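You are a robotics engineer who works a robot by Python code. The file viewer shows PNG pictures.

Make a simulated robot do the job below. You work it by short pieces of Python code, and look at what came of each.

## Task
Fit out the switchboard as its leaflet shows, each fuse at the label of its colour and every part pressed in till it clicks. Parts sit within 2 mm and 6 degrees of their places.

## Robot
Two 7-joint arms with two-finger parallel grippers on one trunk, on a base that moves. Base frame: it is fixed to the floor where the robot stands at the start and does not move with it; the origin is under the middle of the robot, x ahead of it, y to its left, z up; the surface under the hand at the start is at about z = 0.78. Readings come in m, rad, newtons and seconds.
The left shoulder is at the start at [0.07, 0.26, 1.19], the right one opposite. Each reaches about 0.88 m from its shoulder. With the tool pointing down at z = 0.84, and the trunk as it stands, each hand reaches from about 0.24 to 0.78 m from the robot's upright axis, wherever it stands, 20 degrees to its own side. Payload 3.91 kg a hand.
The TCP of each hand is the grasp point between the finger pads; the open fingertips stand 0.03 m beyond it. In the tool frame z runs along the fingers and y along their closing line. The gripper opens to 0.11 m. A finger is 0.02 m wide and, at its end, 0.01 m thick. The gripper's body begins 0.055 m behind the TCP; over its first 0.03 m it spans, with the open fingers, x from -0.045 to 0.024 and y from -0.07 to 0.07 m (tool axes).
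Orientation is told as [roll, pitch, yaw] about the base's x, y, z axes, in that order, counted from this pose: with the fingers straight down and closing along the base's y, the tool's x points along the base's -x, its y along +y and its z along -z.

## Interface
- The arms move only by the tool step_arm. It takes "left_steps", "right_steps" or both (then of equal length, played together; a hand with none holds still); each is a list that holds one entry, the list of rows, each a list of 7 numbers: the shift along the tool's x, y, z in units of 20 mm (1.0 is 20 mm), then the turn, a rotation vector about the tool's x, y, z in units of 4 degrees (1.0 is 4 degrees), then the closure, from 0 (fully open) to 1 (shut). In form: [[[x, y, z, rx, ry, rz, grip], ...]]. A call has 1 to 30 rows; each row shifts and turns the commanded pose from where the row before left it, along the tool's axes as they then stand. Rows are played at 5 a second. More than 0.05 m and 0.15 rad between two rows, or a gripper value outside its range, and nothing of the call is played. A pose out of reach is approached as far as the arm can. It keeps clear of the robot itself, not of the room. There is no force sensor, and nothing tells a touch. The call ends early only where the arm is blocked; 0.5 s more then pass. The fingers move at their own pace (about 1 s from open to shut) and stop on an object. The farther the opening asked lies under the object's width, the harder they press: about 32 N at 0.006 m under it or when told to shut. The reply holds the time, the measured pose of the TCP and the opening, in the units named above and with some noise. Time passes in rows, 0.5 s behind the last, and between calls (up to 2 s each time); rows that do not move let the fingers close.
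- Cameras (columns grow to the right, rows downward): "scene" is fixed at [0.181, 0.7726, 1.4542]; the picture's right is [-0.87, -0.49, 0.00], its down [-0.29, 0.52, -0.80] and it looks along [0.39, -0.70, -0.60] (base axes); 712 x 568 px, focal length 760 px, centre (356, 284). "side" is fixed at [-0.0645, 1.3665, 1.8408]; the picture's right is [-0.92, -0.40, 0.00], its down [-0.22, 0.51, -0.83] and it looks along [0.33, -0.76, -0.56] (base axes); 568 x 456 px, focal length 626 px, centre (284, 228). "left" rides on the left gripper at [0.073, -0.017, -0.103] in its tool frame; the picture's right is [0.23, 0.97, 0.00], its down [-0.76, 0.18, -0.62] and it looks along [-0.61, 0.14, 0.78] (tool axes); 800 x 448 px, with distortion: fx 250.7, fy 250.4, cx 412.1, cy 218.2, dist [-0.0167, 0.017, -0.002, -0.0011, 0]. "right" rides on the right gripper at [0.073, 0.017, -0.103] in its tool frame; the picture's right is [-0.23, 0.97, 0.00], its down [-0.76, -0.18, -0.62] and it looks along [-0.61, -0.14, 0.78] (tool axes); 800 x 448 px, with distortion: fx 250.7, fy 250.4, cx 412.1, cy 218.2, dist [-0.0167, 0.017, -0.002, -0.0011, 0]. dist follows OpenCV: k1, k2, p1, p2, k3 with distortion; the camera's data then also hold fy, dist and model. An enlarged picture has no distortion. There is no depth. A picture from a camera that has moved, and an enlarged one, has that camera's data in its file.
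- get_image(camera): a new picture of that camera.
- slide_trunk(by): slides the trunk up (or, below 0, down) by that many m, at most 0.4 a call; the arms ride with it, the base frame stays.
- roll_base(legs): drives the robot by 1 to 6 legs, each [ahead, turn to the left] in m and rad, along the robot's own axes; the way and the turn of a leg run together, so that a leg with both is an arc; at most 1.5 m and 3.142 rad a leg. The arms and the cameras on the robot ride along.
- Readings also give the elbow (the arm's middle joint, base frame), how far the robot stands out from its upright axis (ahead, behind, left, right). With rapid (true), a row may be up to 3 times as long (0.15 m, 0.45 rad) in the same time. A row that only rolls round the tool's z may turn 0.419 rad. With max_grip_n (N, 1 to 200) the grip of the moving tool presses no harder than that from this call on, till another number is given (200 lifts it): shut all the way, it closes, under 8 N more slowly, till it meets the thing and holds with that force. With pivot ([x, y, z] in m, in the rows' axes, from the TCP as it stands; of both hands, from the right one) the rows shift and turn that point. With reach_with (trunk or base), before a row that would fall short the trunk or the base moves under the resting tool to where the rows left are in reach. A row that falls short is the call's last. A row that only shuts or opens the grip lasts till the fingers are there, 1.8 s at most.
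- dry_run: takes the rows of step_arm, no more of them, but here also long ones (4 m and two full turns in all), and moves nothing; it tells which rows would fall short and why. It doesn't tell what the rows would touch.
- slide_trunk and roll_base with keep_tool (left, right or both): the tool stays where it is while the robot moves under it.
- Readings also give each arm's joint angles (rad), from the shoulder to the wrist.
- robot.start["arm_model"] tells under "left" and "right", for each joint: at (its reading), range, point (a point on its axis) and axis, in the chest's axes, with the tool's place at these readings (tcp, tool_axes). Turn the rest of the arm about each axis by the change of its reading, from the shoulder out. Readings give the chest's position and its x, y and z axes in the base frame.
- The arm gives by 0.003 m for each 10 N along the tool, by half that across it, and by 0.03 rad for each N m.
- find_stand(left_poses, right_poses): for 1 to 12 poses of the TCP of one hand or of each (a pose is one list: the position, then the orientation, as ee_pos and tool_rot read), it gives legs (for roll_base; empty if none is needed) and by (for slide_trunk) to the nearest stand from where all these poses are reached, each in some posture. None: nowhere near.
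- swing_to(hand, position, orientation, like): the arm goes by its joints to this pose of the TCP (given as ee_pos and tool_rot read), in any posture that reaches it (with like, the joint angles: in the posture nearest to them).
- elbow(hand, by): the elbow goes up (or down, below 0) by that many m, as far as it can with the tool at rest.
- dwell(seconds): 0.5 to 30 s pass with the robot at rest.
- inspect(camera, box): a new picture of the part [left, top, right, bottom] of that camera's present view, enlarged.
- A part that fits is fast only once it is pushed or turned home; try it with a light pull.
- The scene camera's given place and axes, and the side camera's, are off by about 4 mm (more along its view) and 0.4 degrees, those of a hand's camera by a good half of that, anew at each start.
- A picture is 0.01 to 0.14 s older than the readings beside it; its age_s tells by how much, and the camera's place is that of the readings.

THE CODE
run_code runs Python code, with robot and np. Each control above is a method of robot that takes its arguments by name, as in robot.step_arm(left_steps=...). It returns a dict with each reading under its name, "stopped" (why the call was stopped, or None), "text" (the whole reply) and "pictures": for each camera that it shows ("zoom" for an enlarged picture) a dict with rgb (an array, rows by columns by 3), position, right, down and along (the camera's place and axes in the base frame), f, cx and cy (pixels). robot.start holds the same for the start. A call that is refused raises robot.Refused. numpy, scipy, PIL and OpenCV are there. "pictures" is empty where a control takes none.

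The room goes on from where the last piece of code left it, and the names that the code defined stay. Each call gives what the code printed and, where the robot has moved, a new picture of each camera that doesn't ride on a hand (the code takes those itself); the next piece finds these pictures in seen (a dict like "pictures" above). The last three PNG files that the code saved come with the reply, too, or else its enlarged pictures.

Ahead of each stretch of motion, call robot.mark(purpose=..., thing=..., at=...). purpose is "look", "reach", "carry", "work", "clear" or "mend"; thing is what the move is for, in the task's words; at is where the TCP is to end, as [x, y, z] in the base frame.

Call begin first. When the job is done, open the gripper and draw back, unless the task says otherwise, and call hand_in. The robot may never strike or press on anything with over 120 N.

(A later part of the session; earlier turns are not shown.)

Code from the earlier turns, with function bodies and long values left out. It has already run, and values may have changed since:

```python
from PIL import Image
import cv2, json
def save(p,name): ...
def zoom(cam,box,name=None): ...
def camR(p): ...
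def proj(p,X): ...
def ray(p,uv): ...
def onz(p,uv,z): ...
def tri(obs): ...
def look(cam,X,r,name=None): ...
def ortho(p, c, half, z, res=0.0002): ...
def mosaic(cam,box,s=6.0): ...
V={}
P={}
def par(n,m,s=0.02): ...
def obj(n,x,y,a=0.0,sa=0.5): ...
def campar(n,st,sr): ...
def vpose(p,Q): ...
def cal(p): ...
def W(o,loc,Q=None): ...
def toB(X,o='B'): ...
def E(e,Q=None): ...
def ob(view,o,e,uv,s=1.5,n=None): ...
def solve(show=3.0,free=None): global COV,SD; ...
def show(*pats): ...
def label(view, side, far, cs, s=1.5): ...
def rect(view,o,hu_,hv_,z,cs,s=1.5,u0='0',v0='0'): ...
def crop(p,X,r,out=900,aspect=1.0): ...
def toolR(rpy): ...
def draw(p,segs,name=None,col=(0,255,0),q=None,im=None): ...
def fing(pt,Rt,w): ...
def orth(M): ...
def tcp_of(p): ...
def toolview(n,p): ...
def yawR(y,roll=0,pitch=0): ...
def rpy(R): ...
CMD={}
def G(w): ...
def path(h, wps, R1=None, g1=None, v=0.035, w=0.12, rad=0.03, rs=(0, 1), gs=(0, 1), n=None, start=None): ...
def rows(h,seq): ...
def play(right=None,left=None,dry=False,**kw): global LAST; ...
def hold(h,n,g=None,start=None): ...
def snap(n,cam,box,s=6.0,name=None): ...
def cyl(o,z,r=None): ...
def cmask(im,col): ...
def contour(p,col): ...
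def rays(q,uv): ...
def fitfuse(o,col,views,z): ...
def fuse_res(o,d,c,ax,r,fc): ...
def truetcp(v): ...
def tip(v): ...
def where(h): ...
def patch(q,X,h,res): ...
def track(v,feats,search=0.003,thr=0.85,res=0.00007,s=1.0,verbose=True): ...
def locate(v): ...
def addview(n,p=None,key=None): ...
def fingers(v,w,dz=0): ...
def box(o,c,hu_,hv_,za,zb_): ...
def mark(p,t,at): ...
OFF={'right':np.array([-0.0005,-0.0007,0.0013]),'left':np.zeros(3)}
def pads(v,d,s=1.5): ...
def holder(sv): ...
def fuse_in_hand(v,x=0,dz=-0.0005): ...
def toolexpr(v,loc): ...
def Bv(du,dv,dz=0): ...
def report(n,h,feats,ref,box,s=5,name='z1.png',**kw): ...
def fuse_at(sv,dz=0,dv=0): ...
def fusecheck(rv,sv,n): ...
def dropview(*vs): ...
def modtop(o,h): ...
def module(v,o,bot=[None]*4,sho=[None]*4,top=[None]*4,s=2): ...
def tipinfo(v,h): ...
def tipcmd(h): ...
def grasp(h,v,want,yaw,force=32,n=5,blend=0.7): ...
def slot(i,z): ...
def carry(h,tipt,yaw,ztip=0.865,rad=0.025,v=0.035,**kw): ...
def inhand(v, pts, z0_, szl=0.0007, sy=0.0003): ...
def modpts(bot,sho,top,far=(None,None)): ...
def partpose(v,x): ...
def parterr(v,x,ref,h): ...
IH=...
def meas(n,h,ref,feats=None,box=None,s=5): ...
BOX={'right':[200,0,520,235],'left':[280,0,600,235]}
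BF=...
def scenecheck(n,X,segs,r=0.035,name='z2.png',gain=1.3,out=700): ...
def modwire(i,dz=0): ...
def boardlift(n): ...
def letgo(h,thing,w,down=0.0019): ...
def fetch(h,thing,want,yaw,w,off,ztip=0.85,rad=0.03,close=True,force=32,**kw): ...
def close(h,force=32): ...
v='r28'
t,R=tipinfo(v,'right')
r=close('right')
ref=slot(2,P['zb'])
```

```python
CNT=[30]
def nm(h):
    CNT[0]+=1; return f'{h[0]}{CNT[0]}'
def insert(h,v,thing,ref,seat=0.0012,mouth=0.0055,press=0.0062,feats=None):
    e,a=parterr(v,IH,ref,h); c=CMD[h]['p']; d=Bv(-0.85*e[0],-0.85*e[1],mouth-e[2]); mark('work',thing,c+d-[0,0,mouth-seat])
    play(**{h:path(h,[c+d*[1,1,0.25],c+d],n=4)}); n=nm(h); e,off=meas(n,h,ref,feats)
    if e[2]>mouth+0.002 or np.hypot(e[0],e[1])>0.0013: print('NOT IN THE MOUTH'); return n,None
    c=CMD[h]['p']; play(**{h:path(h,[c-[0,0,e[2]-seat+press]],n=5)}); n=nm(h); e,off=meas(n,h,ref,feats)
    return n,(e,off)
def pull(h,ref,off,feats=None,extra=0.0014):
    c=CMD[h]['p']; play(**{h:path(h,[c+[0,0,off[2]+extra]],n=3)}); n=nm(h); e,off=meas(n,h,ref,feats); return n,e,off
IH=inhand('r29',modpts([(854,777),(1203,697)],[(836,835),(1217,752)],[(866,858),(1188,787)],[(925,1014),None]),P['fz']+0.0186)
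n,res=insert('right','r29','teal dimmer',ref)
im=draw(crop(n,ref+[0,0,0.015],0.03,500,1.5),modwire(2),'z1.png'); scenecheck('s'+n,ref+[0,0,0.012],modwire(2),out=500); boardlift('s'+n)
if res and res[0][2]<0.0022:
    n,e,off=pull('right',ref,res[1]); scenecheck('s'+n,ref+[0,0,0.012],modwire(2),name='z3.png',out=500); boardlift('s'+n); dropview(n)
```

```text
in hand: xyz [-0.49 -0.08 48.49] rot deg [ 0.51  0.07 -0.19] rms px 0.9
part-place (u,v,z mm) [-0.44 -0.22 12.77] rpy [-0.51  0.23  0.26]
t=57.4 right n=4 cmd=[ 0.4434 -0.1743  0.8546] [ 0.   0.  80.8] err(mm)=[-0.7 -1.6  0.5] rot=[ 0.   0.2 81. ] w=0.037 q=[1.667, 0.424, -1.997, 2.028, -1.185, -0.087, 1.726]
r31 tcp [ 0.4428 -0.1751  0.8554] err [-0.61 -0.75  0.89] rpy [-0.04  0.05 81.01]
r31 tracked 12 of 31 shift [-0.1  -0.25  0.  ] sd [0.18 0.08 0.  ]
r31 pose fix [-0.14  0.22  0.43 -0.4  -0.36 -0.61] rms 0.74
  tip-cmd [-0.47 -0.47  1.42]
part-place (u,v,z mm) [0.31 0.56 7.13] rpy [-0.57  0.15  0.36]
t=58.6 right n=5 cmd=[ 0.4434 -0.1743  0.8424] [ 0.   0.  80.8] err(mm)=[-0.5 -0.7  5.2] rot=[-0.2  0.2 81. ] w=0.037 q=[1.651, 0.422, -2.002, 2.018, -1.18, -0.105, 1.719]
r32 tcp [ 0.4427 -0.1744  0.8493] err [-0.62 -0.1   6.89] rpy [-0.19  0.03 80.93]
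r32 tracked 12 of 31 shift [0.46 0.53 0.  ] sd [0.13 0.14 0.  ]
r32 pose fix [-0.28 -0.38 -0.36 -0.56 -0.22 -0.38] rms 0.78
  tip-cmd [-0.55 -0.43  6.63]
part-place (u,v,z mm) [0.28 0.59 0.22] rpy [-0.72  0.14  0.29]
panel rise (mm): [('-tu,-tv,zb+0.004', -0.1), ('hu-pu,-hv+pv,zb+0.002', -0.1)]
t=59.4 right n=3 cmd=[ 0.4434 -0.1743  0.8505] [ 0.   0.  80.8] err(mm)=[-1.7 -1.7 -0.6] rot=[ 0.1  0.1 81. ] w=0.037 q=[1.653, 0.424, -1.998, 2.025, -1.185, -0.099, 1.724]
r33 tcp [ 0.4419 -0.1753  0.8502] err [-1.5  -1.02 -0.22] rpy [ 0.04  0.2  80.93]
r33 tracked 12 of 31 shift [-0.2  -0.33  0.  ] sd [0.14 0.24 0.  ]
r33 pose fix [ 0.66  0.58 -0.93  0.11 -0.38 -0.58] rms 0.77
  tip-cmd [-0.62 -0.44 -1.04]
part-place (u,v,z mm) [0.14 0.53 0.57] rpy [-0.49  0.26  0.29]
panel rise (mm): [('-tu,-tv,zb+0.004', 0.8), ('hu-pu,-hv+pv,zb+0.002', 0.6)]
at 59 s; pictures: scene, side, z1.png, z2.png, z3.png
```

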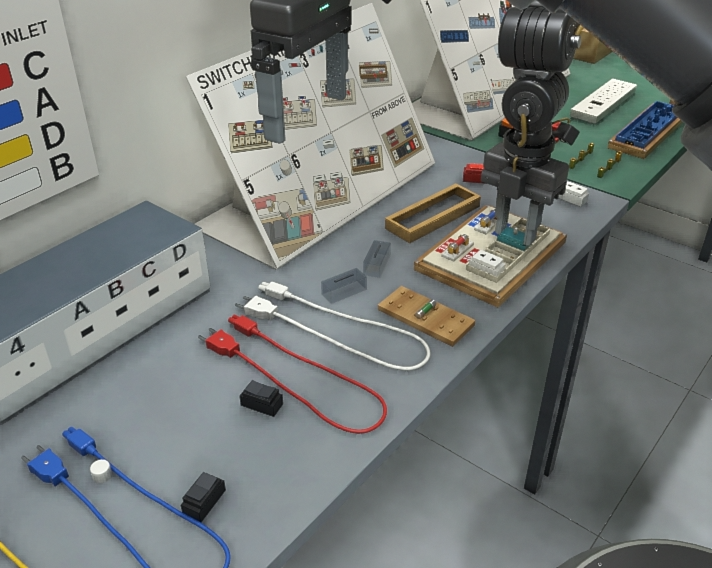

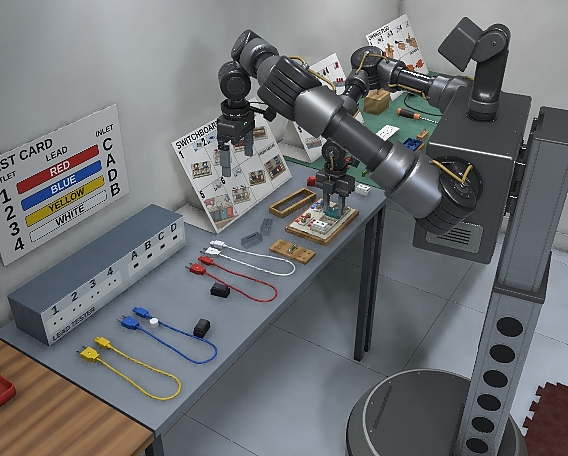

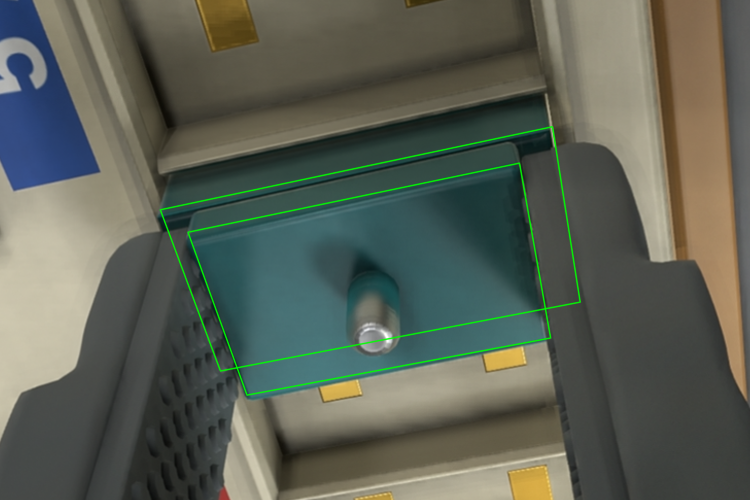

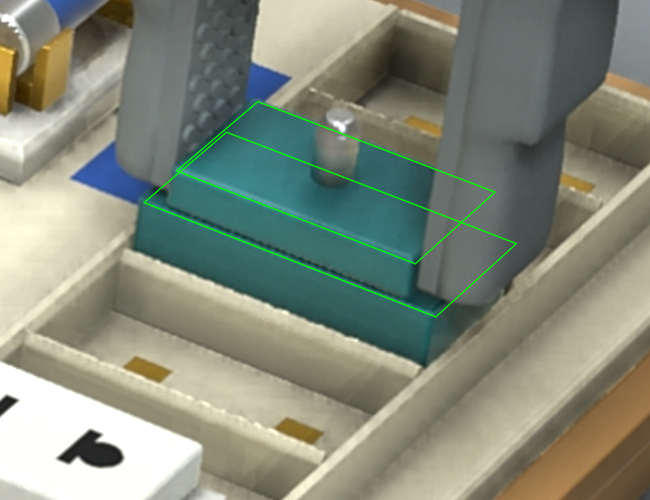

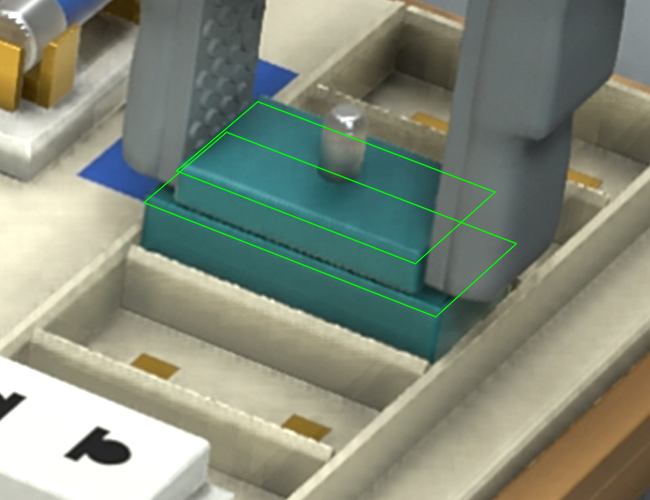

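```python
def shift(a,b,box):
    l,t,r,bb=box; A=V[a]['rgb'][t:bb,l:r].astype(np.float32); B=V[b]['rgb'][t-25:bb+25,l-25:r+25].astype(np.float32)
    m=cv2.matchTemplate(B,A,cv2.TM_CCOEFF_NORMED); i,j=np.unravel_index(m.argmax(),m.shape); return (j-25,i-25,round(float(m[i,j]),2))
print('dimmer in hand',[shift('r29',k,(1015,925,1075,975)) for k in('r31','r32')],'socket in hand',[shift('r23',k,(930,850,1160,950)) for k in('r24','r25')])
snap('sA','scene',[440,195,570,300],6); 
c=crop('sA',slot(4,P['zb']+0.012),0.05,900,1.5); addview('sAc',c,'sA'); save(c,'z1.png')
```

```text
dimmer in hand [(np.int64(0), np.int64(0), 0.99), (np.int64(0), np.int64(0), 0.94)] socket in hand [(np.int64(0), np.int64(0), 1.0), (np.int64(0), np.int64(0), 1.0)]
at 59 s; pictures: z1.png
```

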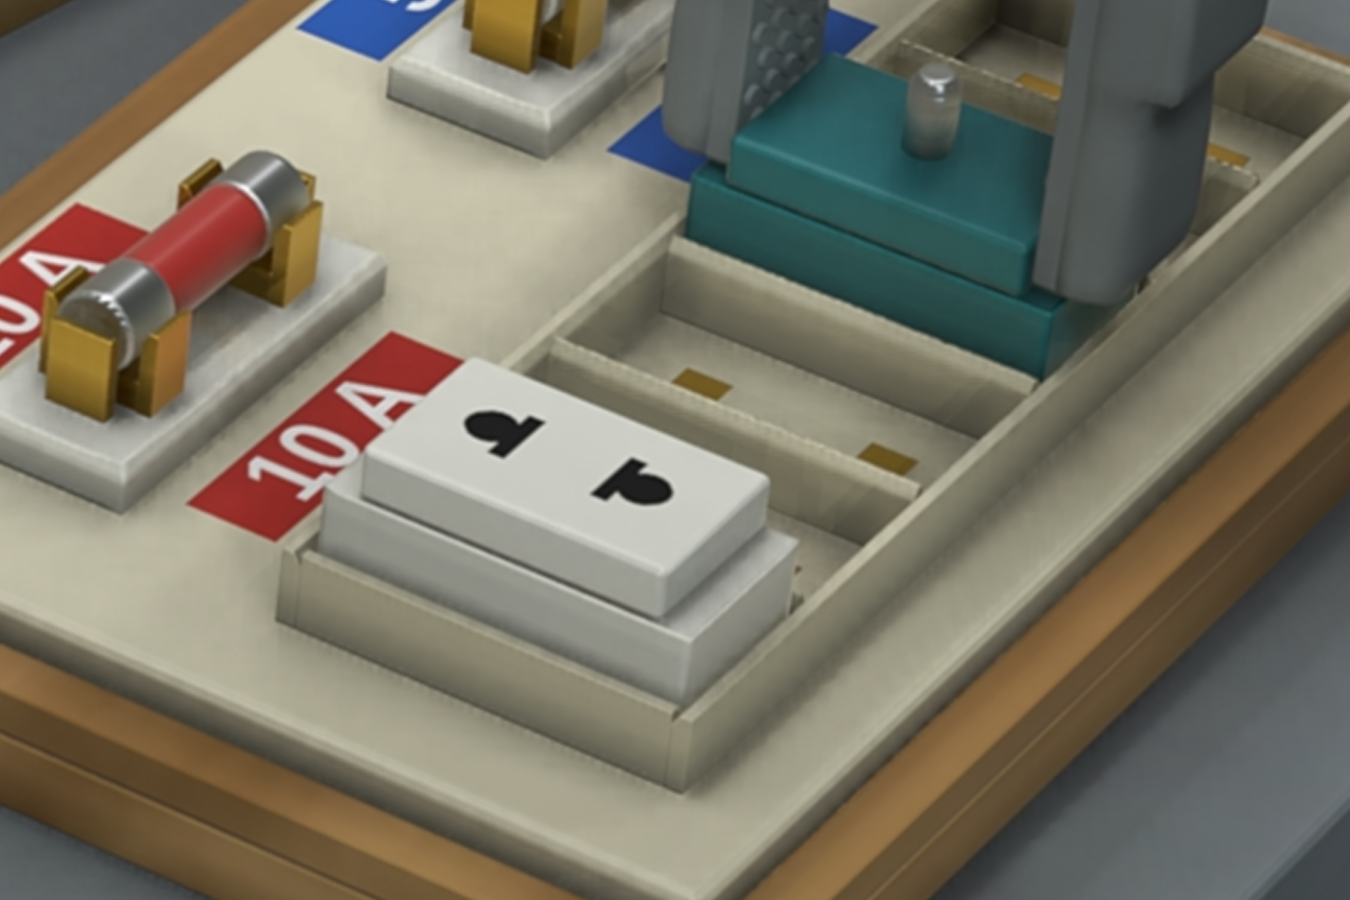

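```python
letgo('right','teal dimmer',0.0435,down=0.0012)
fetch('right','red lamp',modtop('RL',P['mh']+0.0022),np.degrees(P['RL_a'])+90,0.0435,(0.0008,-0.0013,0.0011),ztip=0.858)
n=nm('right'); snap(n,'right',[260,40,560,235],5,'z1.png'); print(n)
t,R=tipinfo(n,'right'); print('shoulder centre in tool',1000*(modtop('RL',P['mh'])-t)@R)
```

```text
t=60.3 right n=3 cmd=[ 0.4434 -0.1743  0.8493] [ 0.   0.  80.8] err(mm)=[-1.9 -2.   0.2] rot=[-0.1  0.  81. ] w=0.0439 q=[1.651, 0.424, -1.998, 2.026, -1.183, -0.105, 1.723]
t=63.2 right n=12 cmd=[ 0.5823 -0.3736  0.8286] [  0.    0.  109.7] err(mm)=[-0.4 -0.8 -1.9] rot=[ -0.1  -0.1 109.9] w=0.0438 q=[1.662, 0.634, -2.173, 1.354, -1.045, 0.187, 0.4]
r34 tcp [ 0.583  -0.374   0.8293] err [ 0.71 -0.35  0.7 ] rpy [  0.04  -0.07 109.93]
r34
tip [ 0.5831 -0.3737  0.7995] [  0.04  -0.07 109.93] tip-cmd [ 0.85 -0.12  0.8 ]
shoulder centre in tool [1.0993 0.4457 1.9004]
at 63 s; pictures: scene, side, z1.png
```

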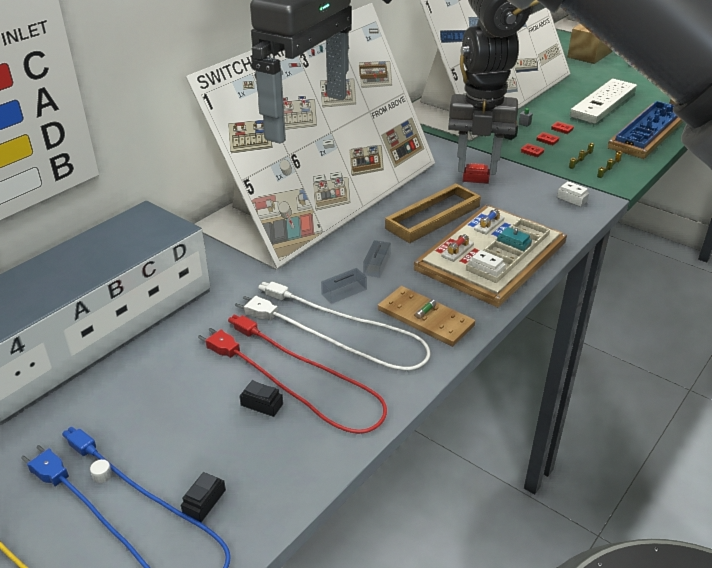

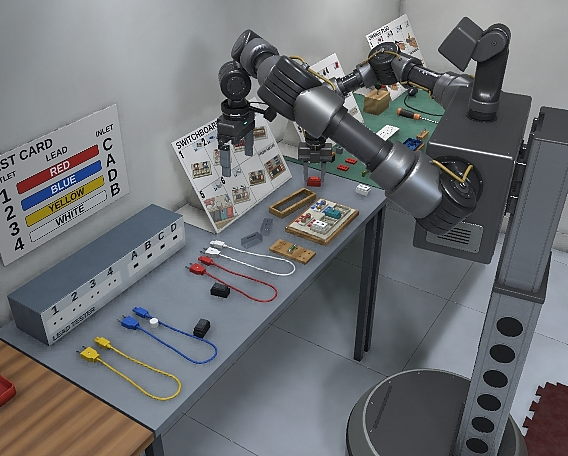

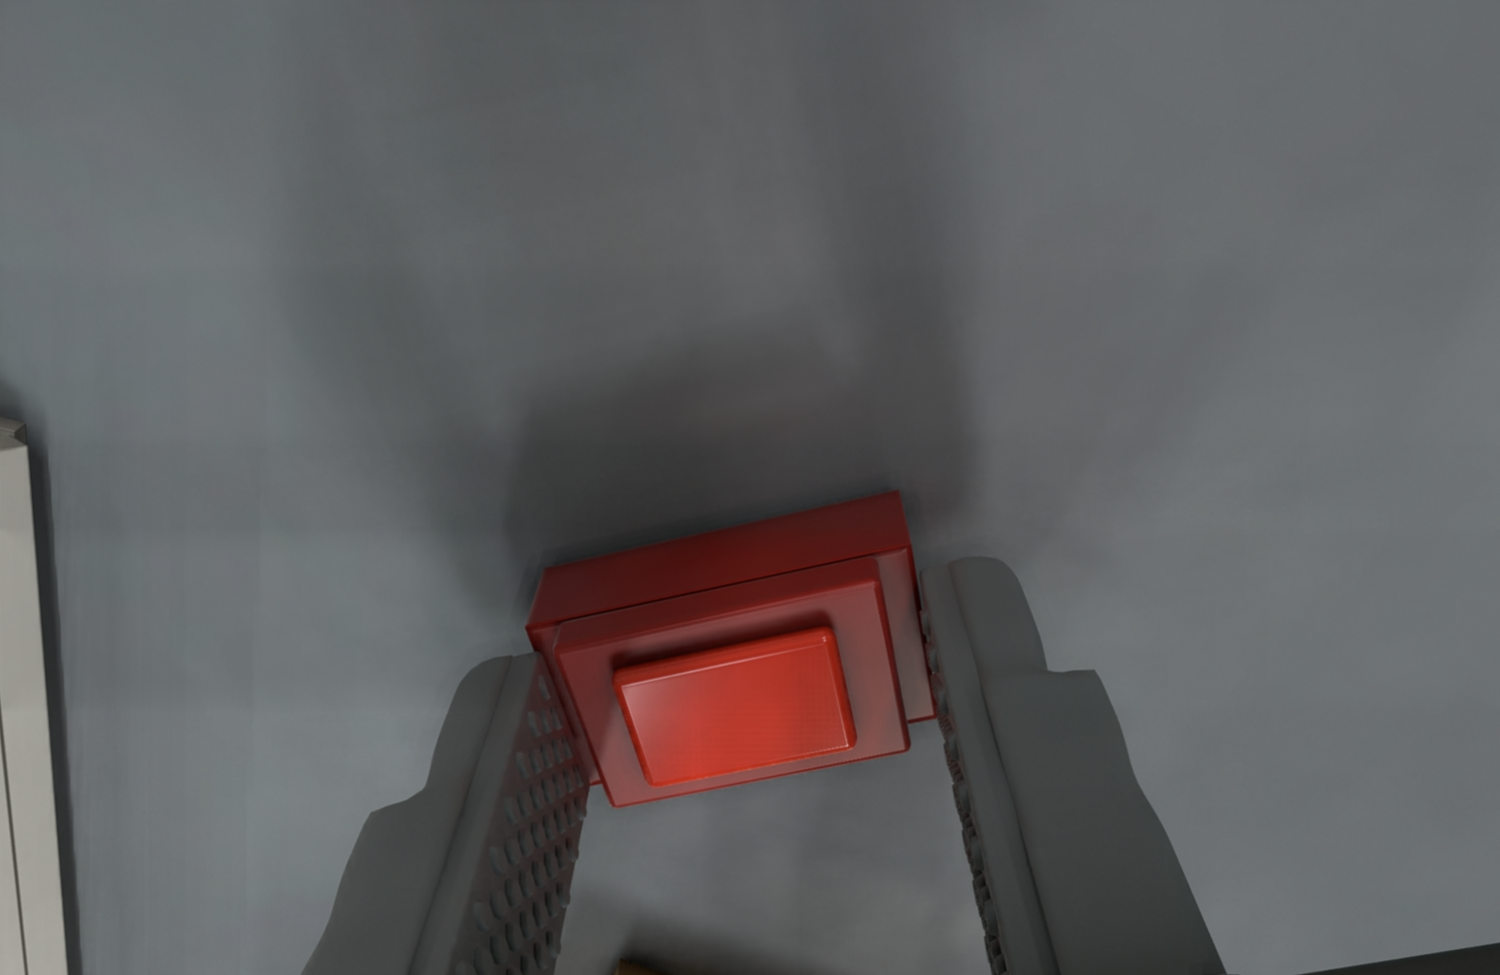

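```python
r=close('right'); assert 0.035<r['right_grip_width']<0.040
OFF['right']=np.array([-0.0006,-0.0006,0.0005]); ref=slot(1,P['zb'])
mark('carry','red lamp',ref+[0,0,0.048])
carry('right',slot(1,P['zt']+0.004+0.0186),np.degrees(P['B_a'])+90,ztip=0.862)
n=nm('right'); snap(n,'right',BOX['right'],5,'z1.png'); track(n,BF); locate(n); tipinfo(n,'right');
```

```text
t=64.2 right n=1 cmd=[ 0.5823 -0.3736  0.8286] [  0.    0.  109.7] err(mm)=[-0.5 -0.9 -1.8] rot=[ -0.2  -0.1 109.9] w=0.0366 q=[1.662, 0.635, -2.173, 1.356, -1.045, 0.185, 0.4]
t=66.9 right n=11 cmd=[ 0.439  -0.2003  0.862 ] [ 0.   0.  80.8] err(mm)=[-0.5 -2.6  1.5] rot=[ 0.1  0.  81.1] w=0.0366 q=[1.682, 0.504, -1.998, 2.075, -1.194, -0.091, 1.688]
r35 tcp [ 0.4391 -0.2022  0.8636] err [ 0.02 -1.88  1.58] rpy [ 0.05  0.05 81.12]
r35 tracked 8 of 31 shift [0.47 0.04 0.  ] sd [0.07 0.09 0.  ]
r35 pose fix [-0.42  0.03 -0.09 -0.2   0.01 -0.3 ] rms 0.49
tip [ 0.4389 -0.2021  0.8337] [ 0.05  0.07 81.1 ] tip-cmd [-0.18 -1.78  1.59]
at 67 s; pictures: scene, side, z1.png
```

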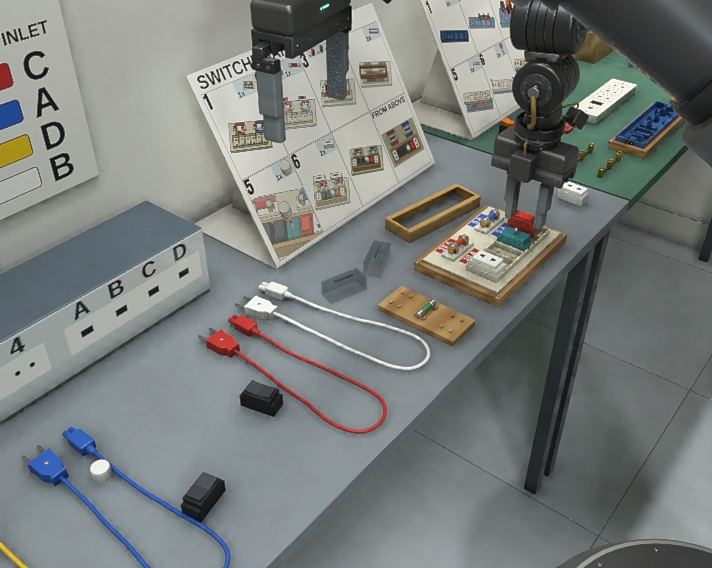

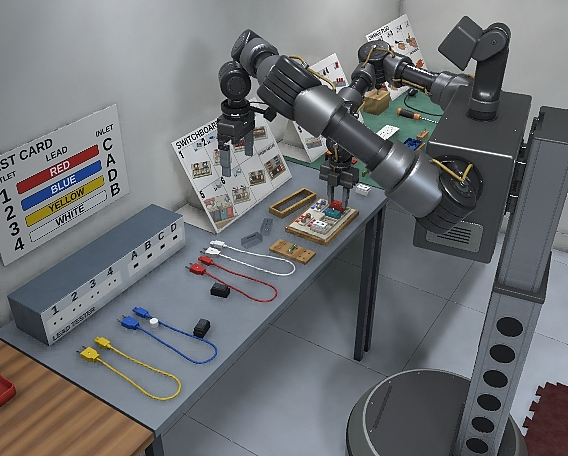

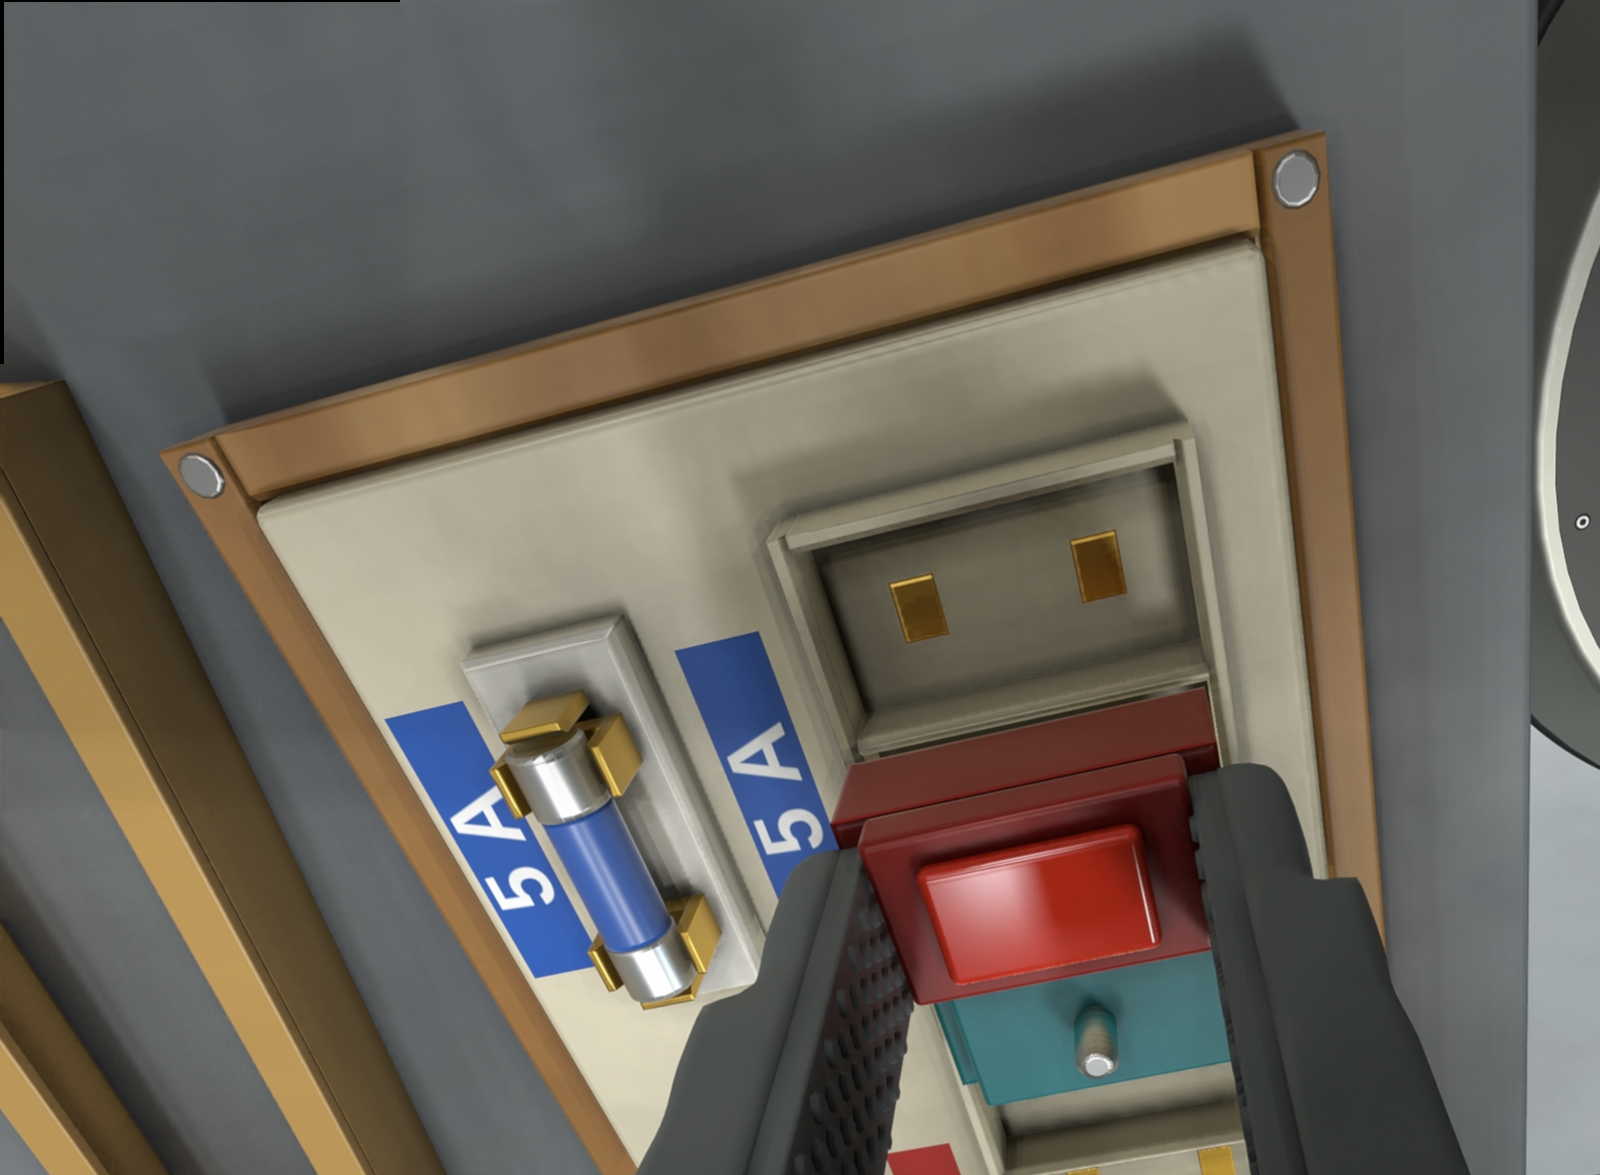

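```python
def liftfeat(n):
    boardlift(n)
def finish(h,n,res,i,ref):
    im=draw(crop(n,ref+[0,0,0.015],0.03,450,1.5),modwire(i)); a=scenecheck('s'+n,ref+[0,0,0.012],modwire(i),name=None,out=450); boardlift('s'+n); ims=[im,a]
    if res and res[0][2]<0.0024:
        n,e,off=pull(h,ref,res[1]); ims.append(scenecheck('s'+n,ref+[0,0,0.012],modwire(i),name=None,out=450)); boardlift('s'+n); dropview(n)
    Image.fromarray(np.hstack(ims)).save('z1.png')
IH=inhand('r35',modpts([(850,765),(1207,685)],[(831,825),(1217,742)],[(859,847),(1187,777)],[(918,1005),None]),P['fz']+0.0184)
n,res=insert('right','r35','red lamp',ref,seat=0.0007)
finish('right',n,res,1,ref)
```

```text
in hand: xyz [ 1.47  0.11 47.51] rot deg [0.06 0.39 0.04] rms px 1.1
part-place (u,v,z mm) [ 0.48 -2.59 15.77] rpy [-0.    0.46  0.25]
t=68.0 right n=4 cmd=[ 0.439  -0.1981  0.8518] [ 0.   0.  80.8] err(mm)=[-0.3 -2.4 -0.6] rot=[ 0.1  0.  81.2] w=0.0366 q=[1.656, 0.492, -2.004, 2.059, -1.187, -0.112, 1.682]
r36 tcp [ 0.4389 -0.1989  0.852 ] err [-0.08 -0.86  0.25] rpy [-0.02 -0.   81.28]
r36 tracked 7 of 31 shift [0.43 0.21 0.  ] sd [0.14 0.12 0.  ]
r36 pose fix [-0.65 -0.26  0.45 -0.09 -0.01 -1.11] rms 0.71
  tip-cmd [-0.47 -1.02  0.8 ]
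part-place (u,v,z mm) [-0.31  0.34  4.7 ] rpy [-0.08  0.39  0.37]
t=69.2 right n=5 cmd=[ 0.439  -0.1981  0.8416] [ 0.   0.  80.8] err(mm)=[-1.8 -1.5  6. ] rot=[-0.1 -0.2 81.1] w=0.0366 q=[1.644, 0.492, -2.005, 2.049, -1.183, -0.122, 1.672]
r37 tcp [ 0.4383 -0.2     0.8489] err [-0.65 -1.91  7.34] rpy [-0.13  0.03 81.16]
r37 tracked 7 of 31 shift [ 0.09 -0.43  0.  ] sd [0.07 0.11 0.  ]
r37 pose fix [-0.06  0.48  0.    0.01  0.05 -0.54] rms 0.61
  tip-cmd [-0.4  -1.36  7.44]
part-place (u,v,z mm) [-0.16  0.    1.15] rpy [-0.18  0.42  0.28]
panel rise (mm): [('hu-lo,-hv,zb', -0.3), ('-tu,-tv,zb+0.004', -0.2), ('hu-pu,-hv+pv,zb+0.002', -0.3)]
t=70.1 right n=3 cmd=[ 0.439  -0.1981  0.8504] [ 0.   0.  80.8] err(mm)=[ 0.9 -2.4  1.3] rot=[ 0.2  0.1 81.2] w=0.0366 q=[1.651, 0.492, -2.002, 2.054, -1.19, -0.112, 1.679]
r38 tcp [ 0.4381 -0.2     0.8508] err [-0.92 -1.97  0.44] rpy [ 0.26  0.22 81.11]
r38 tracked 7 of 31 shift [ 0.28 -0.23  0.  ] sd [0.14 0.19 0.  ]
r38 pose fix [ 0.2   0.48 -0.88  0.09 -0.01 -0.02] rms 0.76
  tip-cmd [-0.62 -1.47 -0.34]
part-place (u,v,z mm) [-0.47 -0.2   2.21] rpy [0.2  0.61 0.26]
panel rise (mm): [('hu-lo,-hv,zb', 1.3), ('-tu,-tv,zb+0.004', 1.7), ('hu-pu,-hv+pv,zb+0.002', 1.1)]
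at 70 s; pictures: scene, side, z1.png
```

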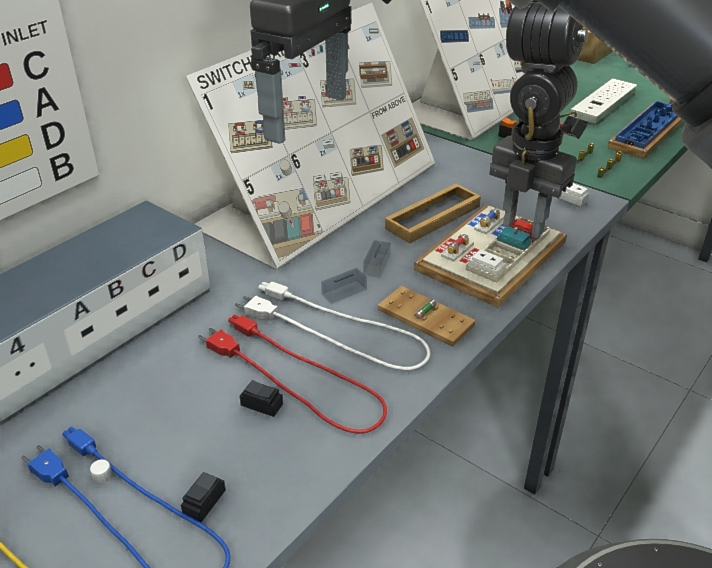

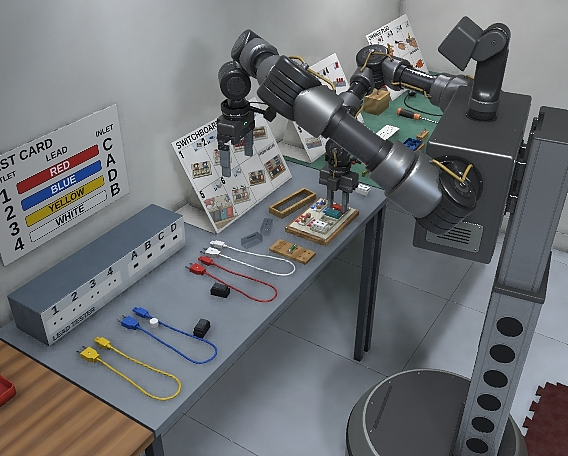

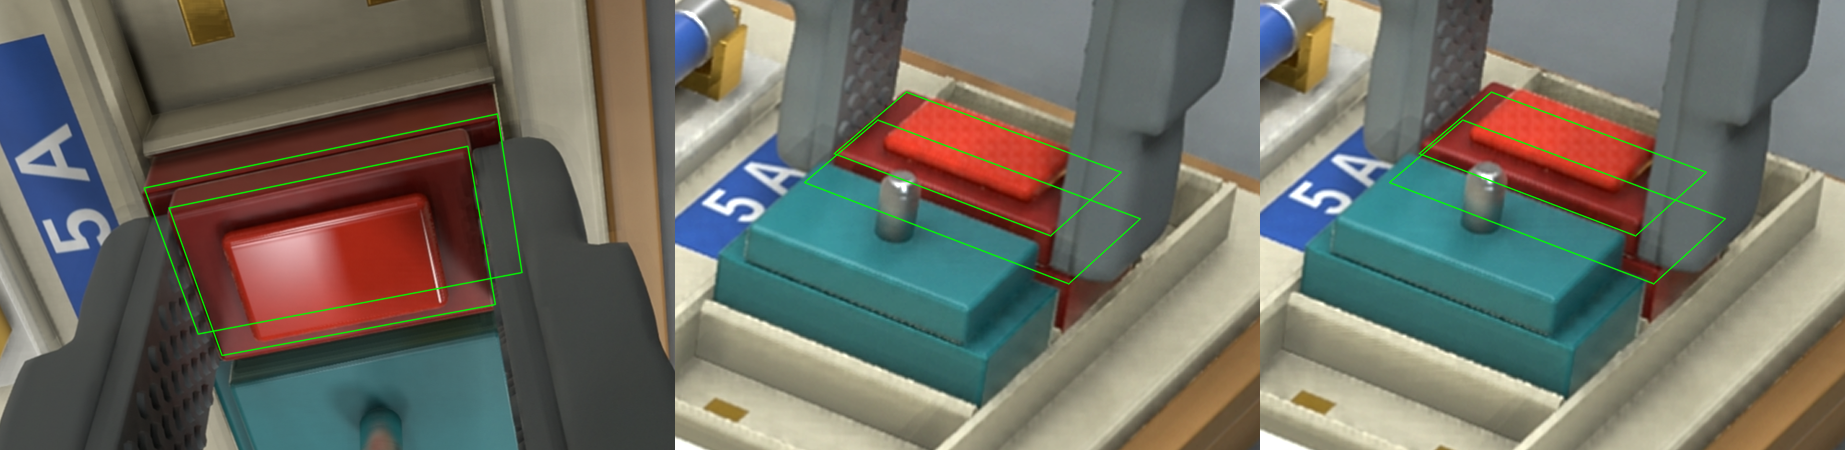

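```python
letgo('right','red lamp',0.0435,down=0.0019)
fetch('right','second white socket',modtop('S2',P['mh']+0.0022),np.degrees(P['S2_a'])+90,0.0435,(0.0002,-0.0012,0.0009),ztip=0.85)
n=nm('right'); snap(n,'right',[260,40,560,235],5); print(n); save(crop(n,modtop('S2',0.016),0.03,450,1.5),'z1.png')
t,R=tipinfo(n,'right'); print('shoulder centre in tool',1000*(modtop('S2',P['mh'])-t)@R)
a=mosaic('left',[230,128,360,240]); b=mosaic('left',[470,165,600,285]); addview('lfA',a,'left0'); addview('lfB',b,'left0')
save(a,'z2.png'); save(b,'z3.png')
print(LAST['left_grip_width'],LAST['left_joint angles'])
```

```text
t=71.0 right n=3 cmd=[ 0.439  -0.1981  0.8485] [ 0.   0.  80.8] err(mm)=[ 0.1 -0.7  1.1] rot=[ 0.1  0.1 80.7] w=0.0435 q=[1.648, 0.49, -2.002, 2.051, -1.189, -0.115, 1.686]
t=73.3 right n=9 cmd=[ 0.413  -0.3887  0.8288] [ 0.   0.  77.3] err(mm)=[-2.3 -0.2 -0.8] rot=[ 0.1  0.1 77.3] w=0.0435 q=[1.66, 1.004, -2.1, 2.056, -1.145, -0.162, 1.225]
r39 tcp [ 0.4111 -0.3877  0.8285] err [-1.83  0.94 -0.31] rpy [ 0.12  0.15 77.32]
r39
tip [ 0.4113 -0.3877  0.7987] [ 0.12  0.15 77.32] tip-cmd [-1.65  0.96 -0.2 ]
shoulder centre in tool [ 1.6937 -2.2819  1.0953]
0.1099 [2.157, 0.152, -2.014, 1.239, -1.459, 0.654, 2.562]
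at 73 s; pictures: scene, side, z1.png, z2.png, z3.png
```

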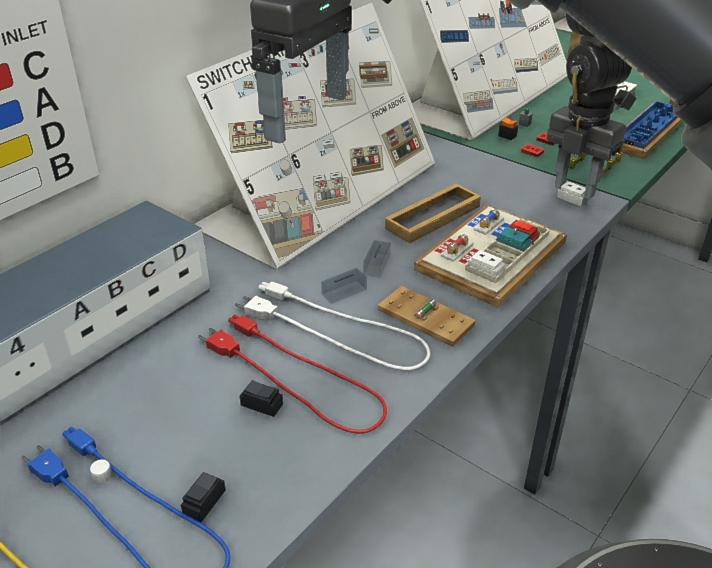

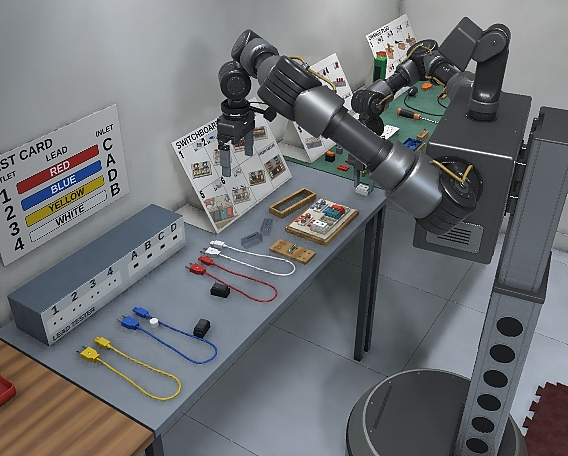

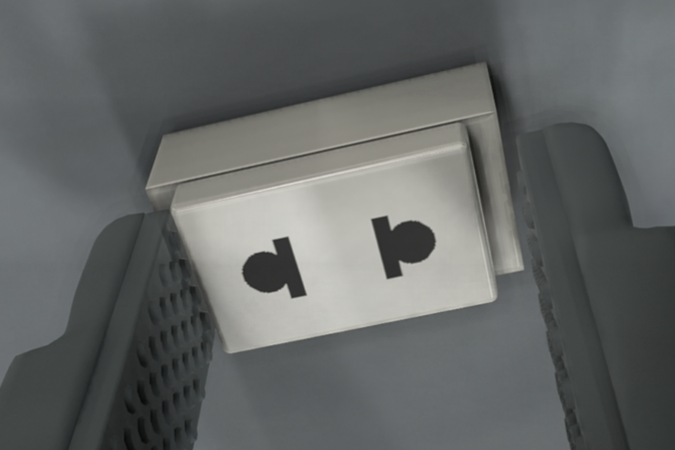

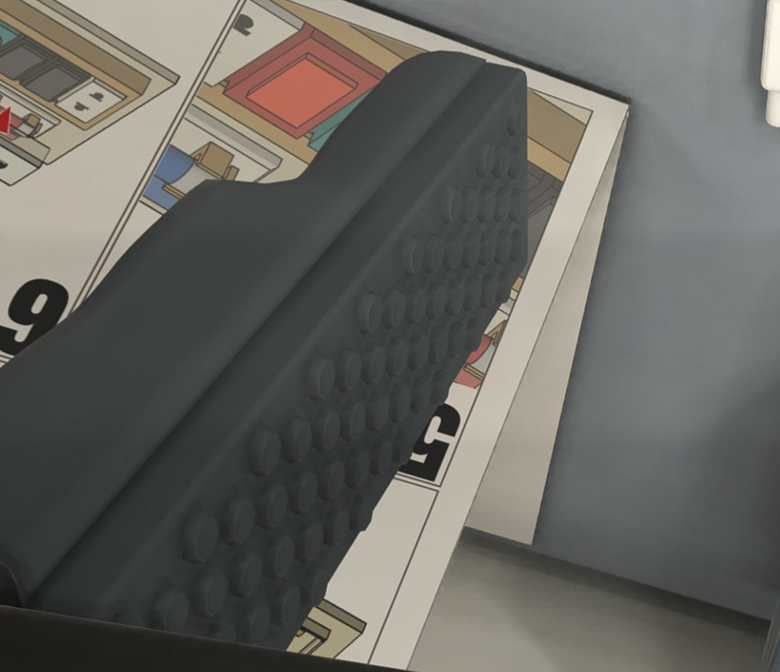

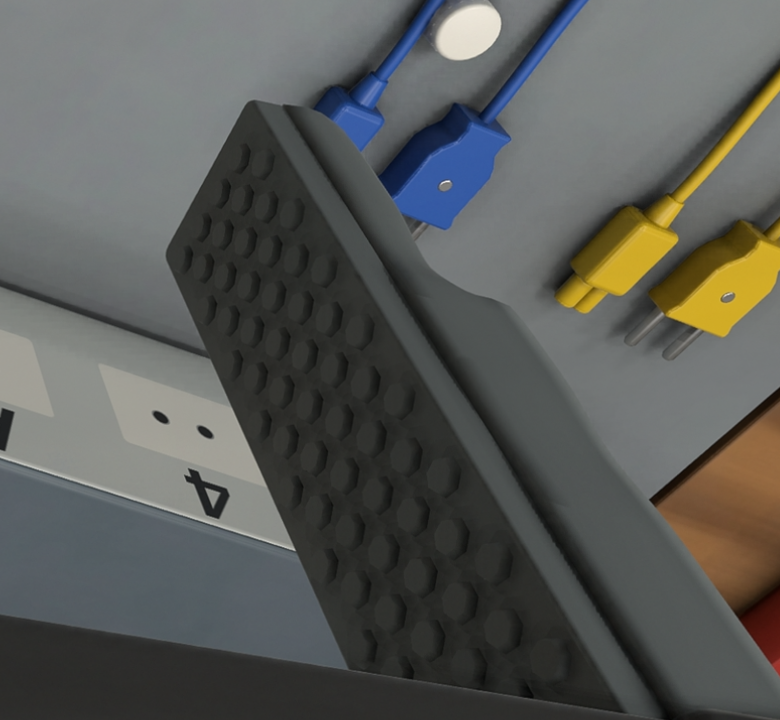

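```python
toolview('lfA_t','lfA'); toolview('lfB_t','lfB')
ob('lfA_t','W','lox+fw,loy-fo,loz+fz',(526,71),2); ob('lfA_t','W','lox-fw,loy-fo,loz+fz',(527,260),2); ob('lfB_t','W','lox+fw,loy+fo,loz+fz',(248,100),2); ob('lfB_t','W','lox-fw,loy+fo,loz+fz',(166,256),2)
dropview('r39','r24','r25','r31','r32','r36','r37')
solve(4); show('z0','left_.*','lo.','K._.','B_.')
R1=yawR(np.degrees(P['K1_a'])-90); OFF['left']=np.array([0,0,0.0005]); tgt=modtop('K1',P['mh']+0.022)+[0,0,P['fz']]
sq=path('left',[tgt+[0,0,0.07],tgt],R1,G(0.0435),rs=(0,0.88),gs=(0.1,0.8),rad=0.06,w=0.13)
r=robot.dry_run(left_steps=[rows('left',sq)]); print(r['text'])
if 'every row' in r['text']:
    mark('reach','black switch',tgt-[0,0,0.02]); play(left=sq)
    snap('l1','left',[250,20,600,235],5,'z1.png')
```

```text
{'left0': 1.7, 'lfA_t': 2.0, 'lfB_t': 1.9, 'r1': 2.4, 'r12': 0.3, 'r13': 0.5, 'r14': 0.5, 'r16': 1.8, 'r17': 0.6, 'r18': 1.9, 'r19': 0.3, 'r1_t': 1.4, 'r2': 5.4, 'r21': 1.6, 'r21_t': 2.2, 'r22': 0.2, 'r23': 0.8, 'r28': 1.4, 'r29': 0.8, 'r3': 1.9, 'r35': 0.6, 'r3_t': 1.7, 'r4': 0.2, 'r4_t': 1.2, 'r5': 0.6, 'r6': 0.3, 'r7': 1.8, 'r7_t': 0.7, 'r8': 0.5, 'r_h': 6.1, 'rfA_t': 1.4, 'rfB_t': 2.2, 'right0': 1.3, 's3c': 4.2, 's7c': 1.9, 'sc_h': 5.7, 'scene0': 2.7, 'scene0b': 2.1, 'side0': 1.3}
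left_t0=-1.54(0.42); left_r0=0.02(0.11); left_t1=-0.37(0.47); left_r1=-0.31(0.09); left_t2=4.26(0.45); left_r2=-0.05(0.06); z0=781.13(0.44); B_x=444.88(0.23); B_y=-161.71(0.22); B_a=-9.20(0.05); K1_x=597.43(0.43); K1_y=263.27(0.45); K1_a=5.73(0.39); K2_x=568.77(0.51); K2_y=408.97(0.57); K2_a=-86.05(0.43); lox=0.10(0.28); loy=-0.14(0.28); loz=0.07(0.28)
every row is in reach
t=76.8 left n=16 cmd=[0.5974 0.2633 0.8497] [  0.    0.  -84.3] err(mm)=[-1.3  0.5 -1.1] rot=[ -0.2   0.2 -84.3] w=0.0428 q=[1.689, 0.422, -2.15, 1.37, -1.072, 0.209, 1.068]
l1 tcp [0.5969 0.2648 0.8486] err [-0.49  1.5  -1.13] rpy [ -0.18   0.15 -84.35]
at 77 s; pictures: scene, side, z1.png
```

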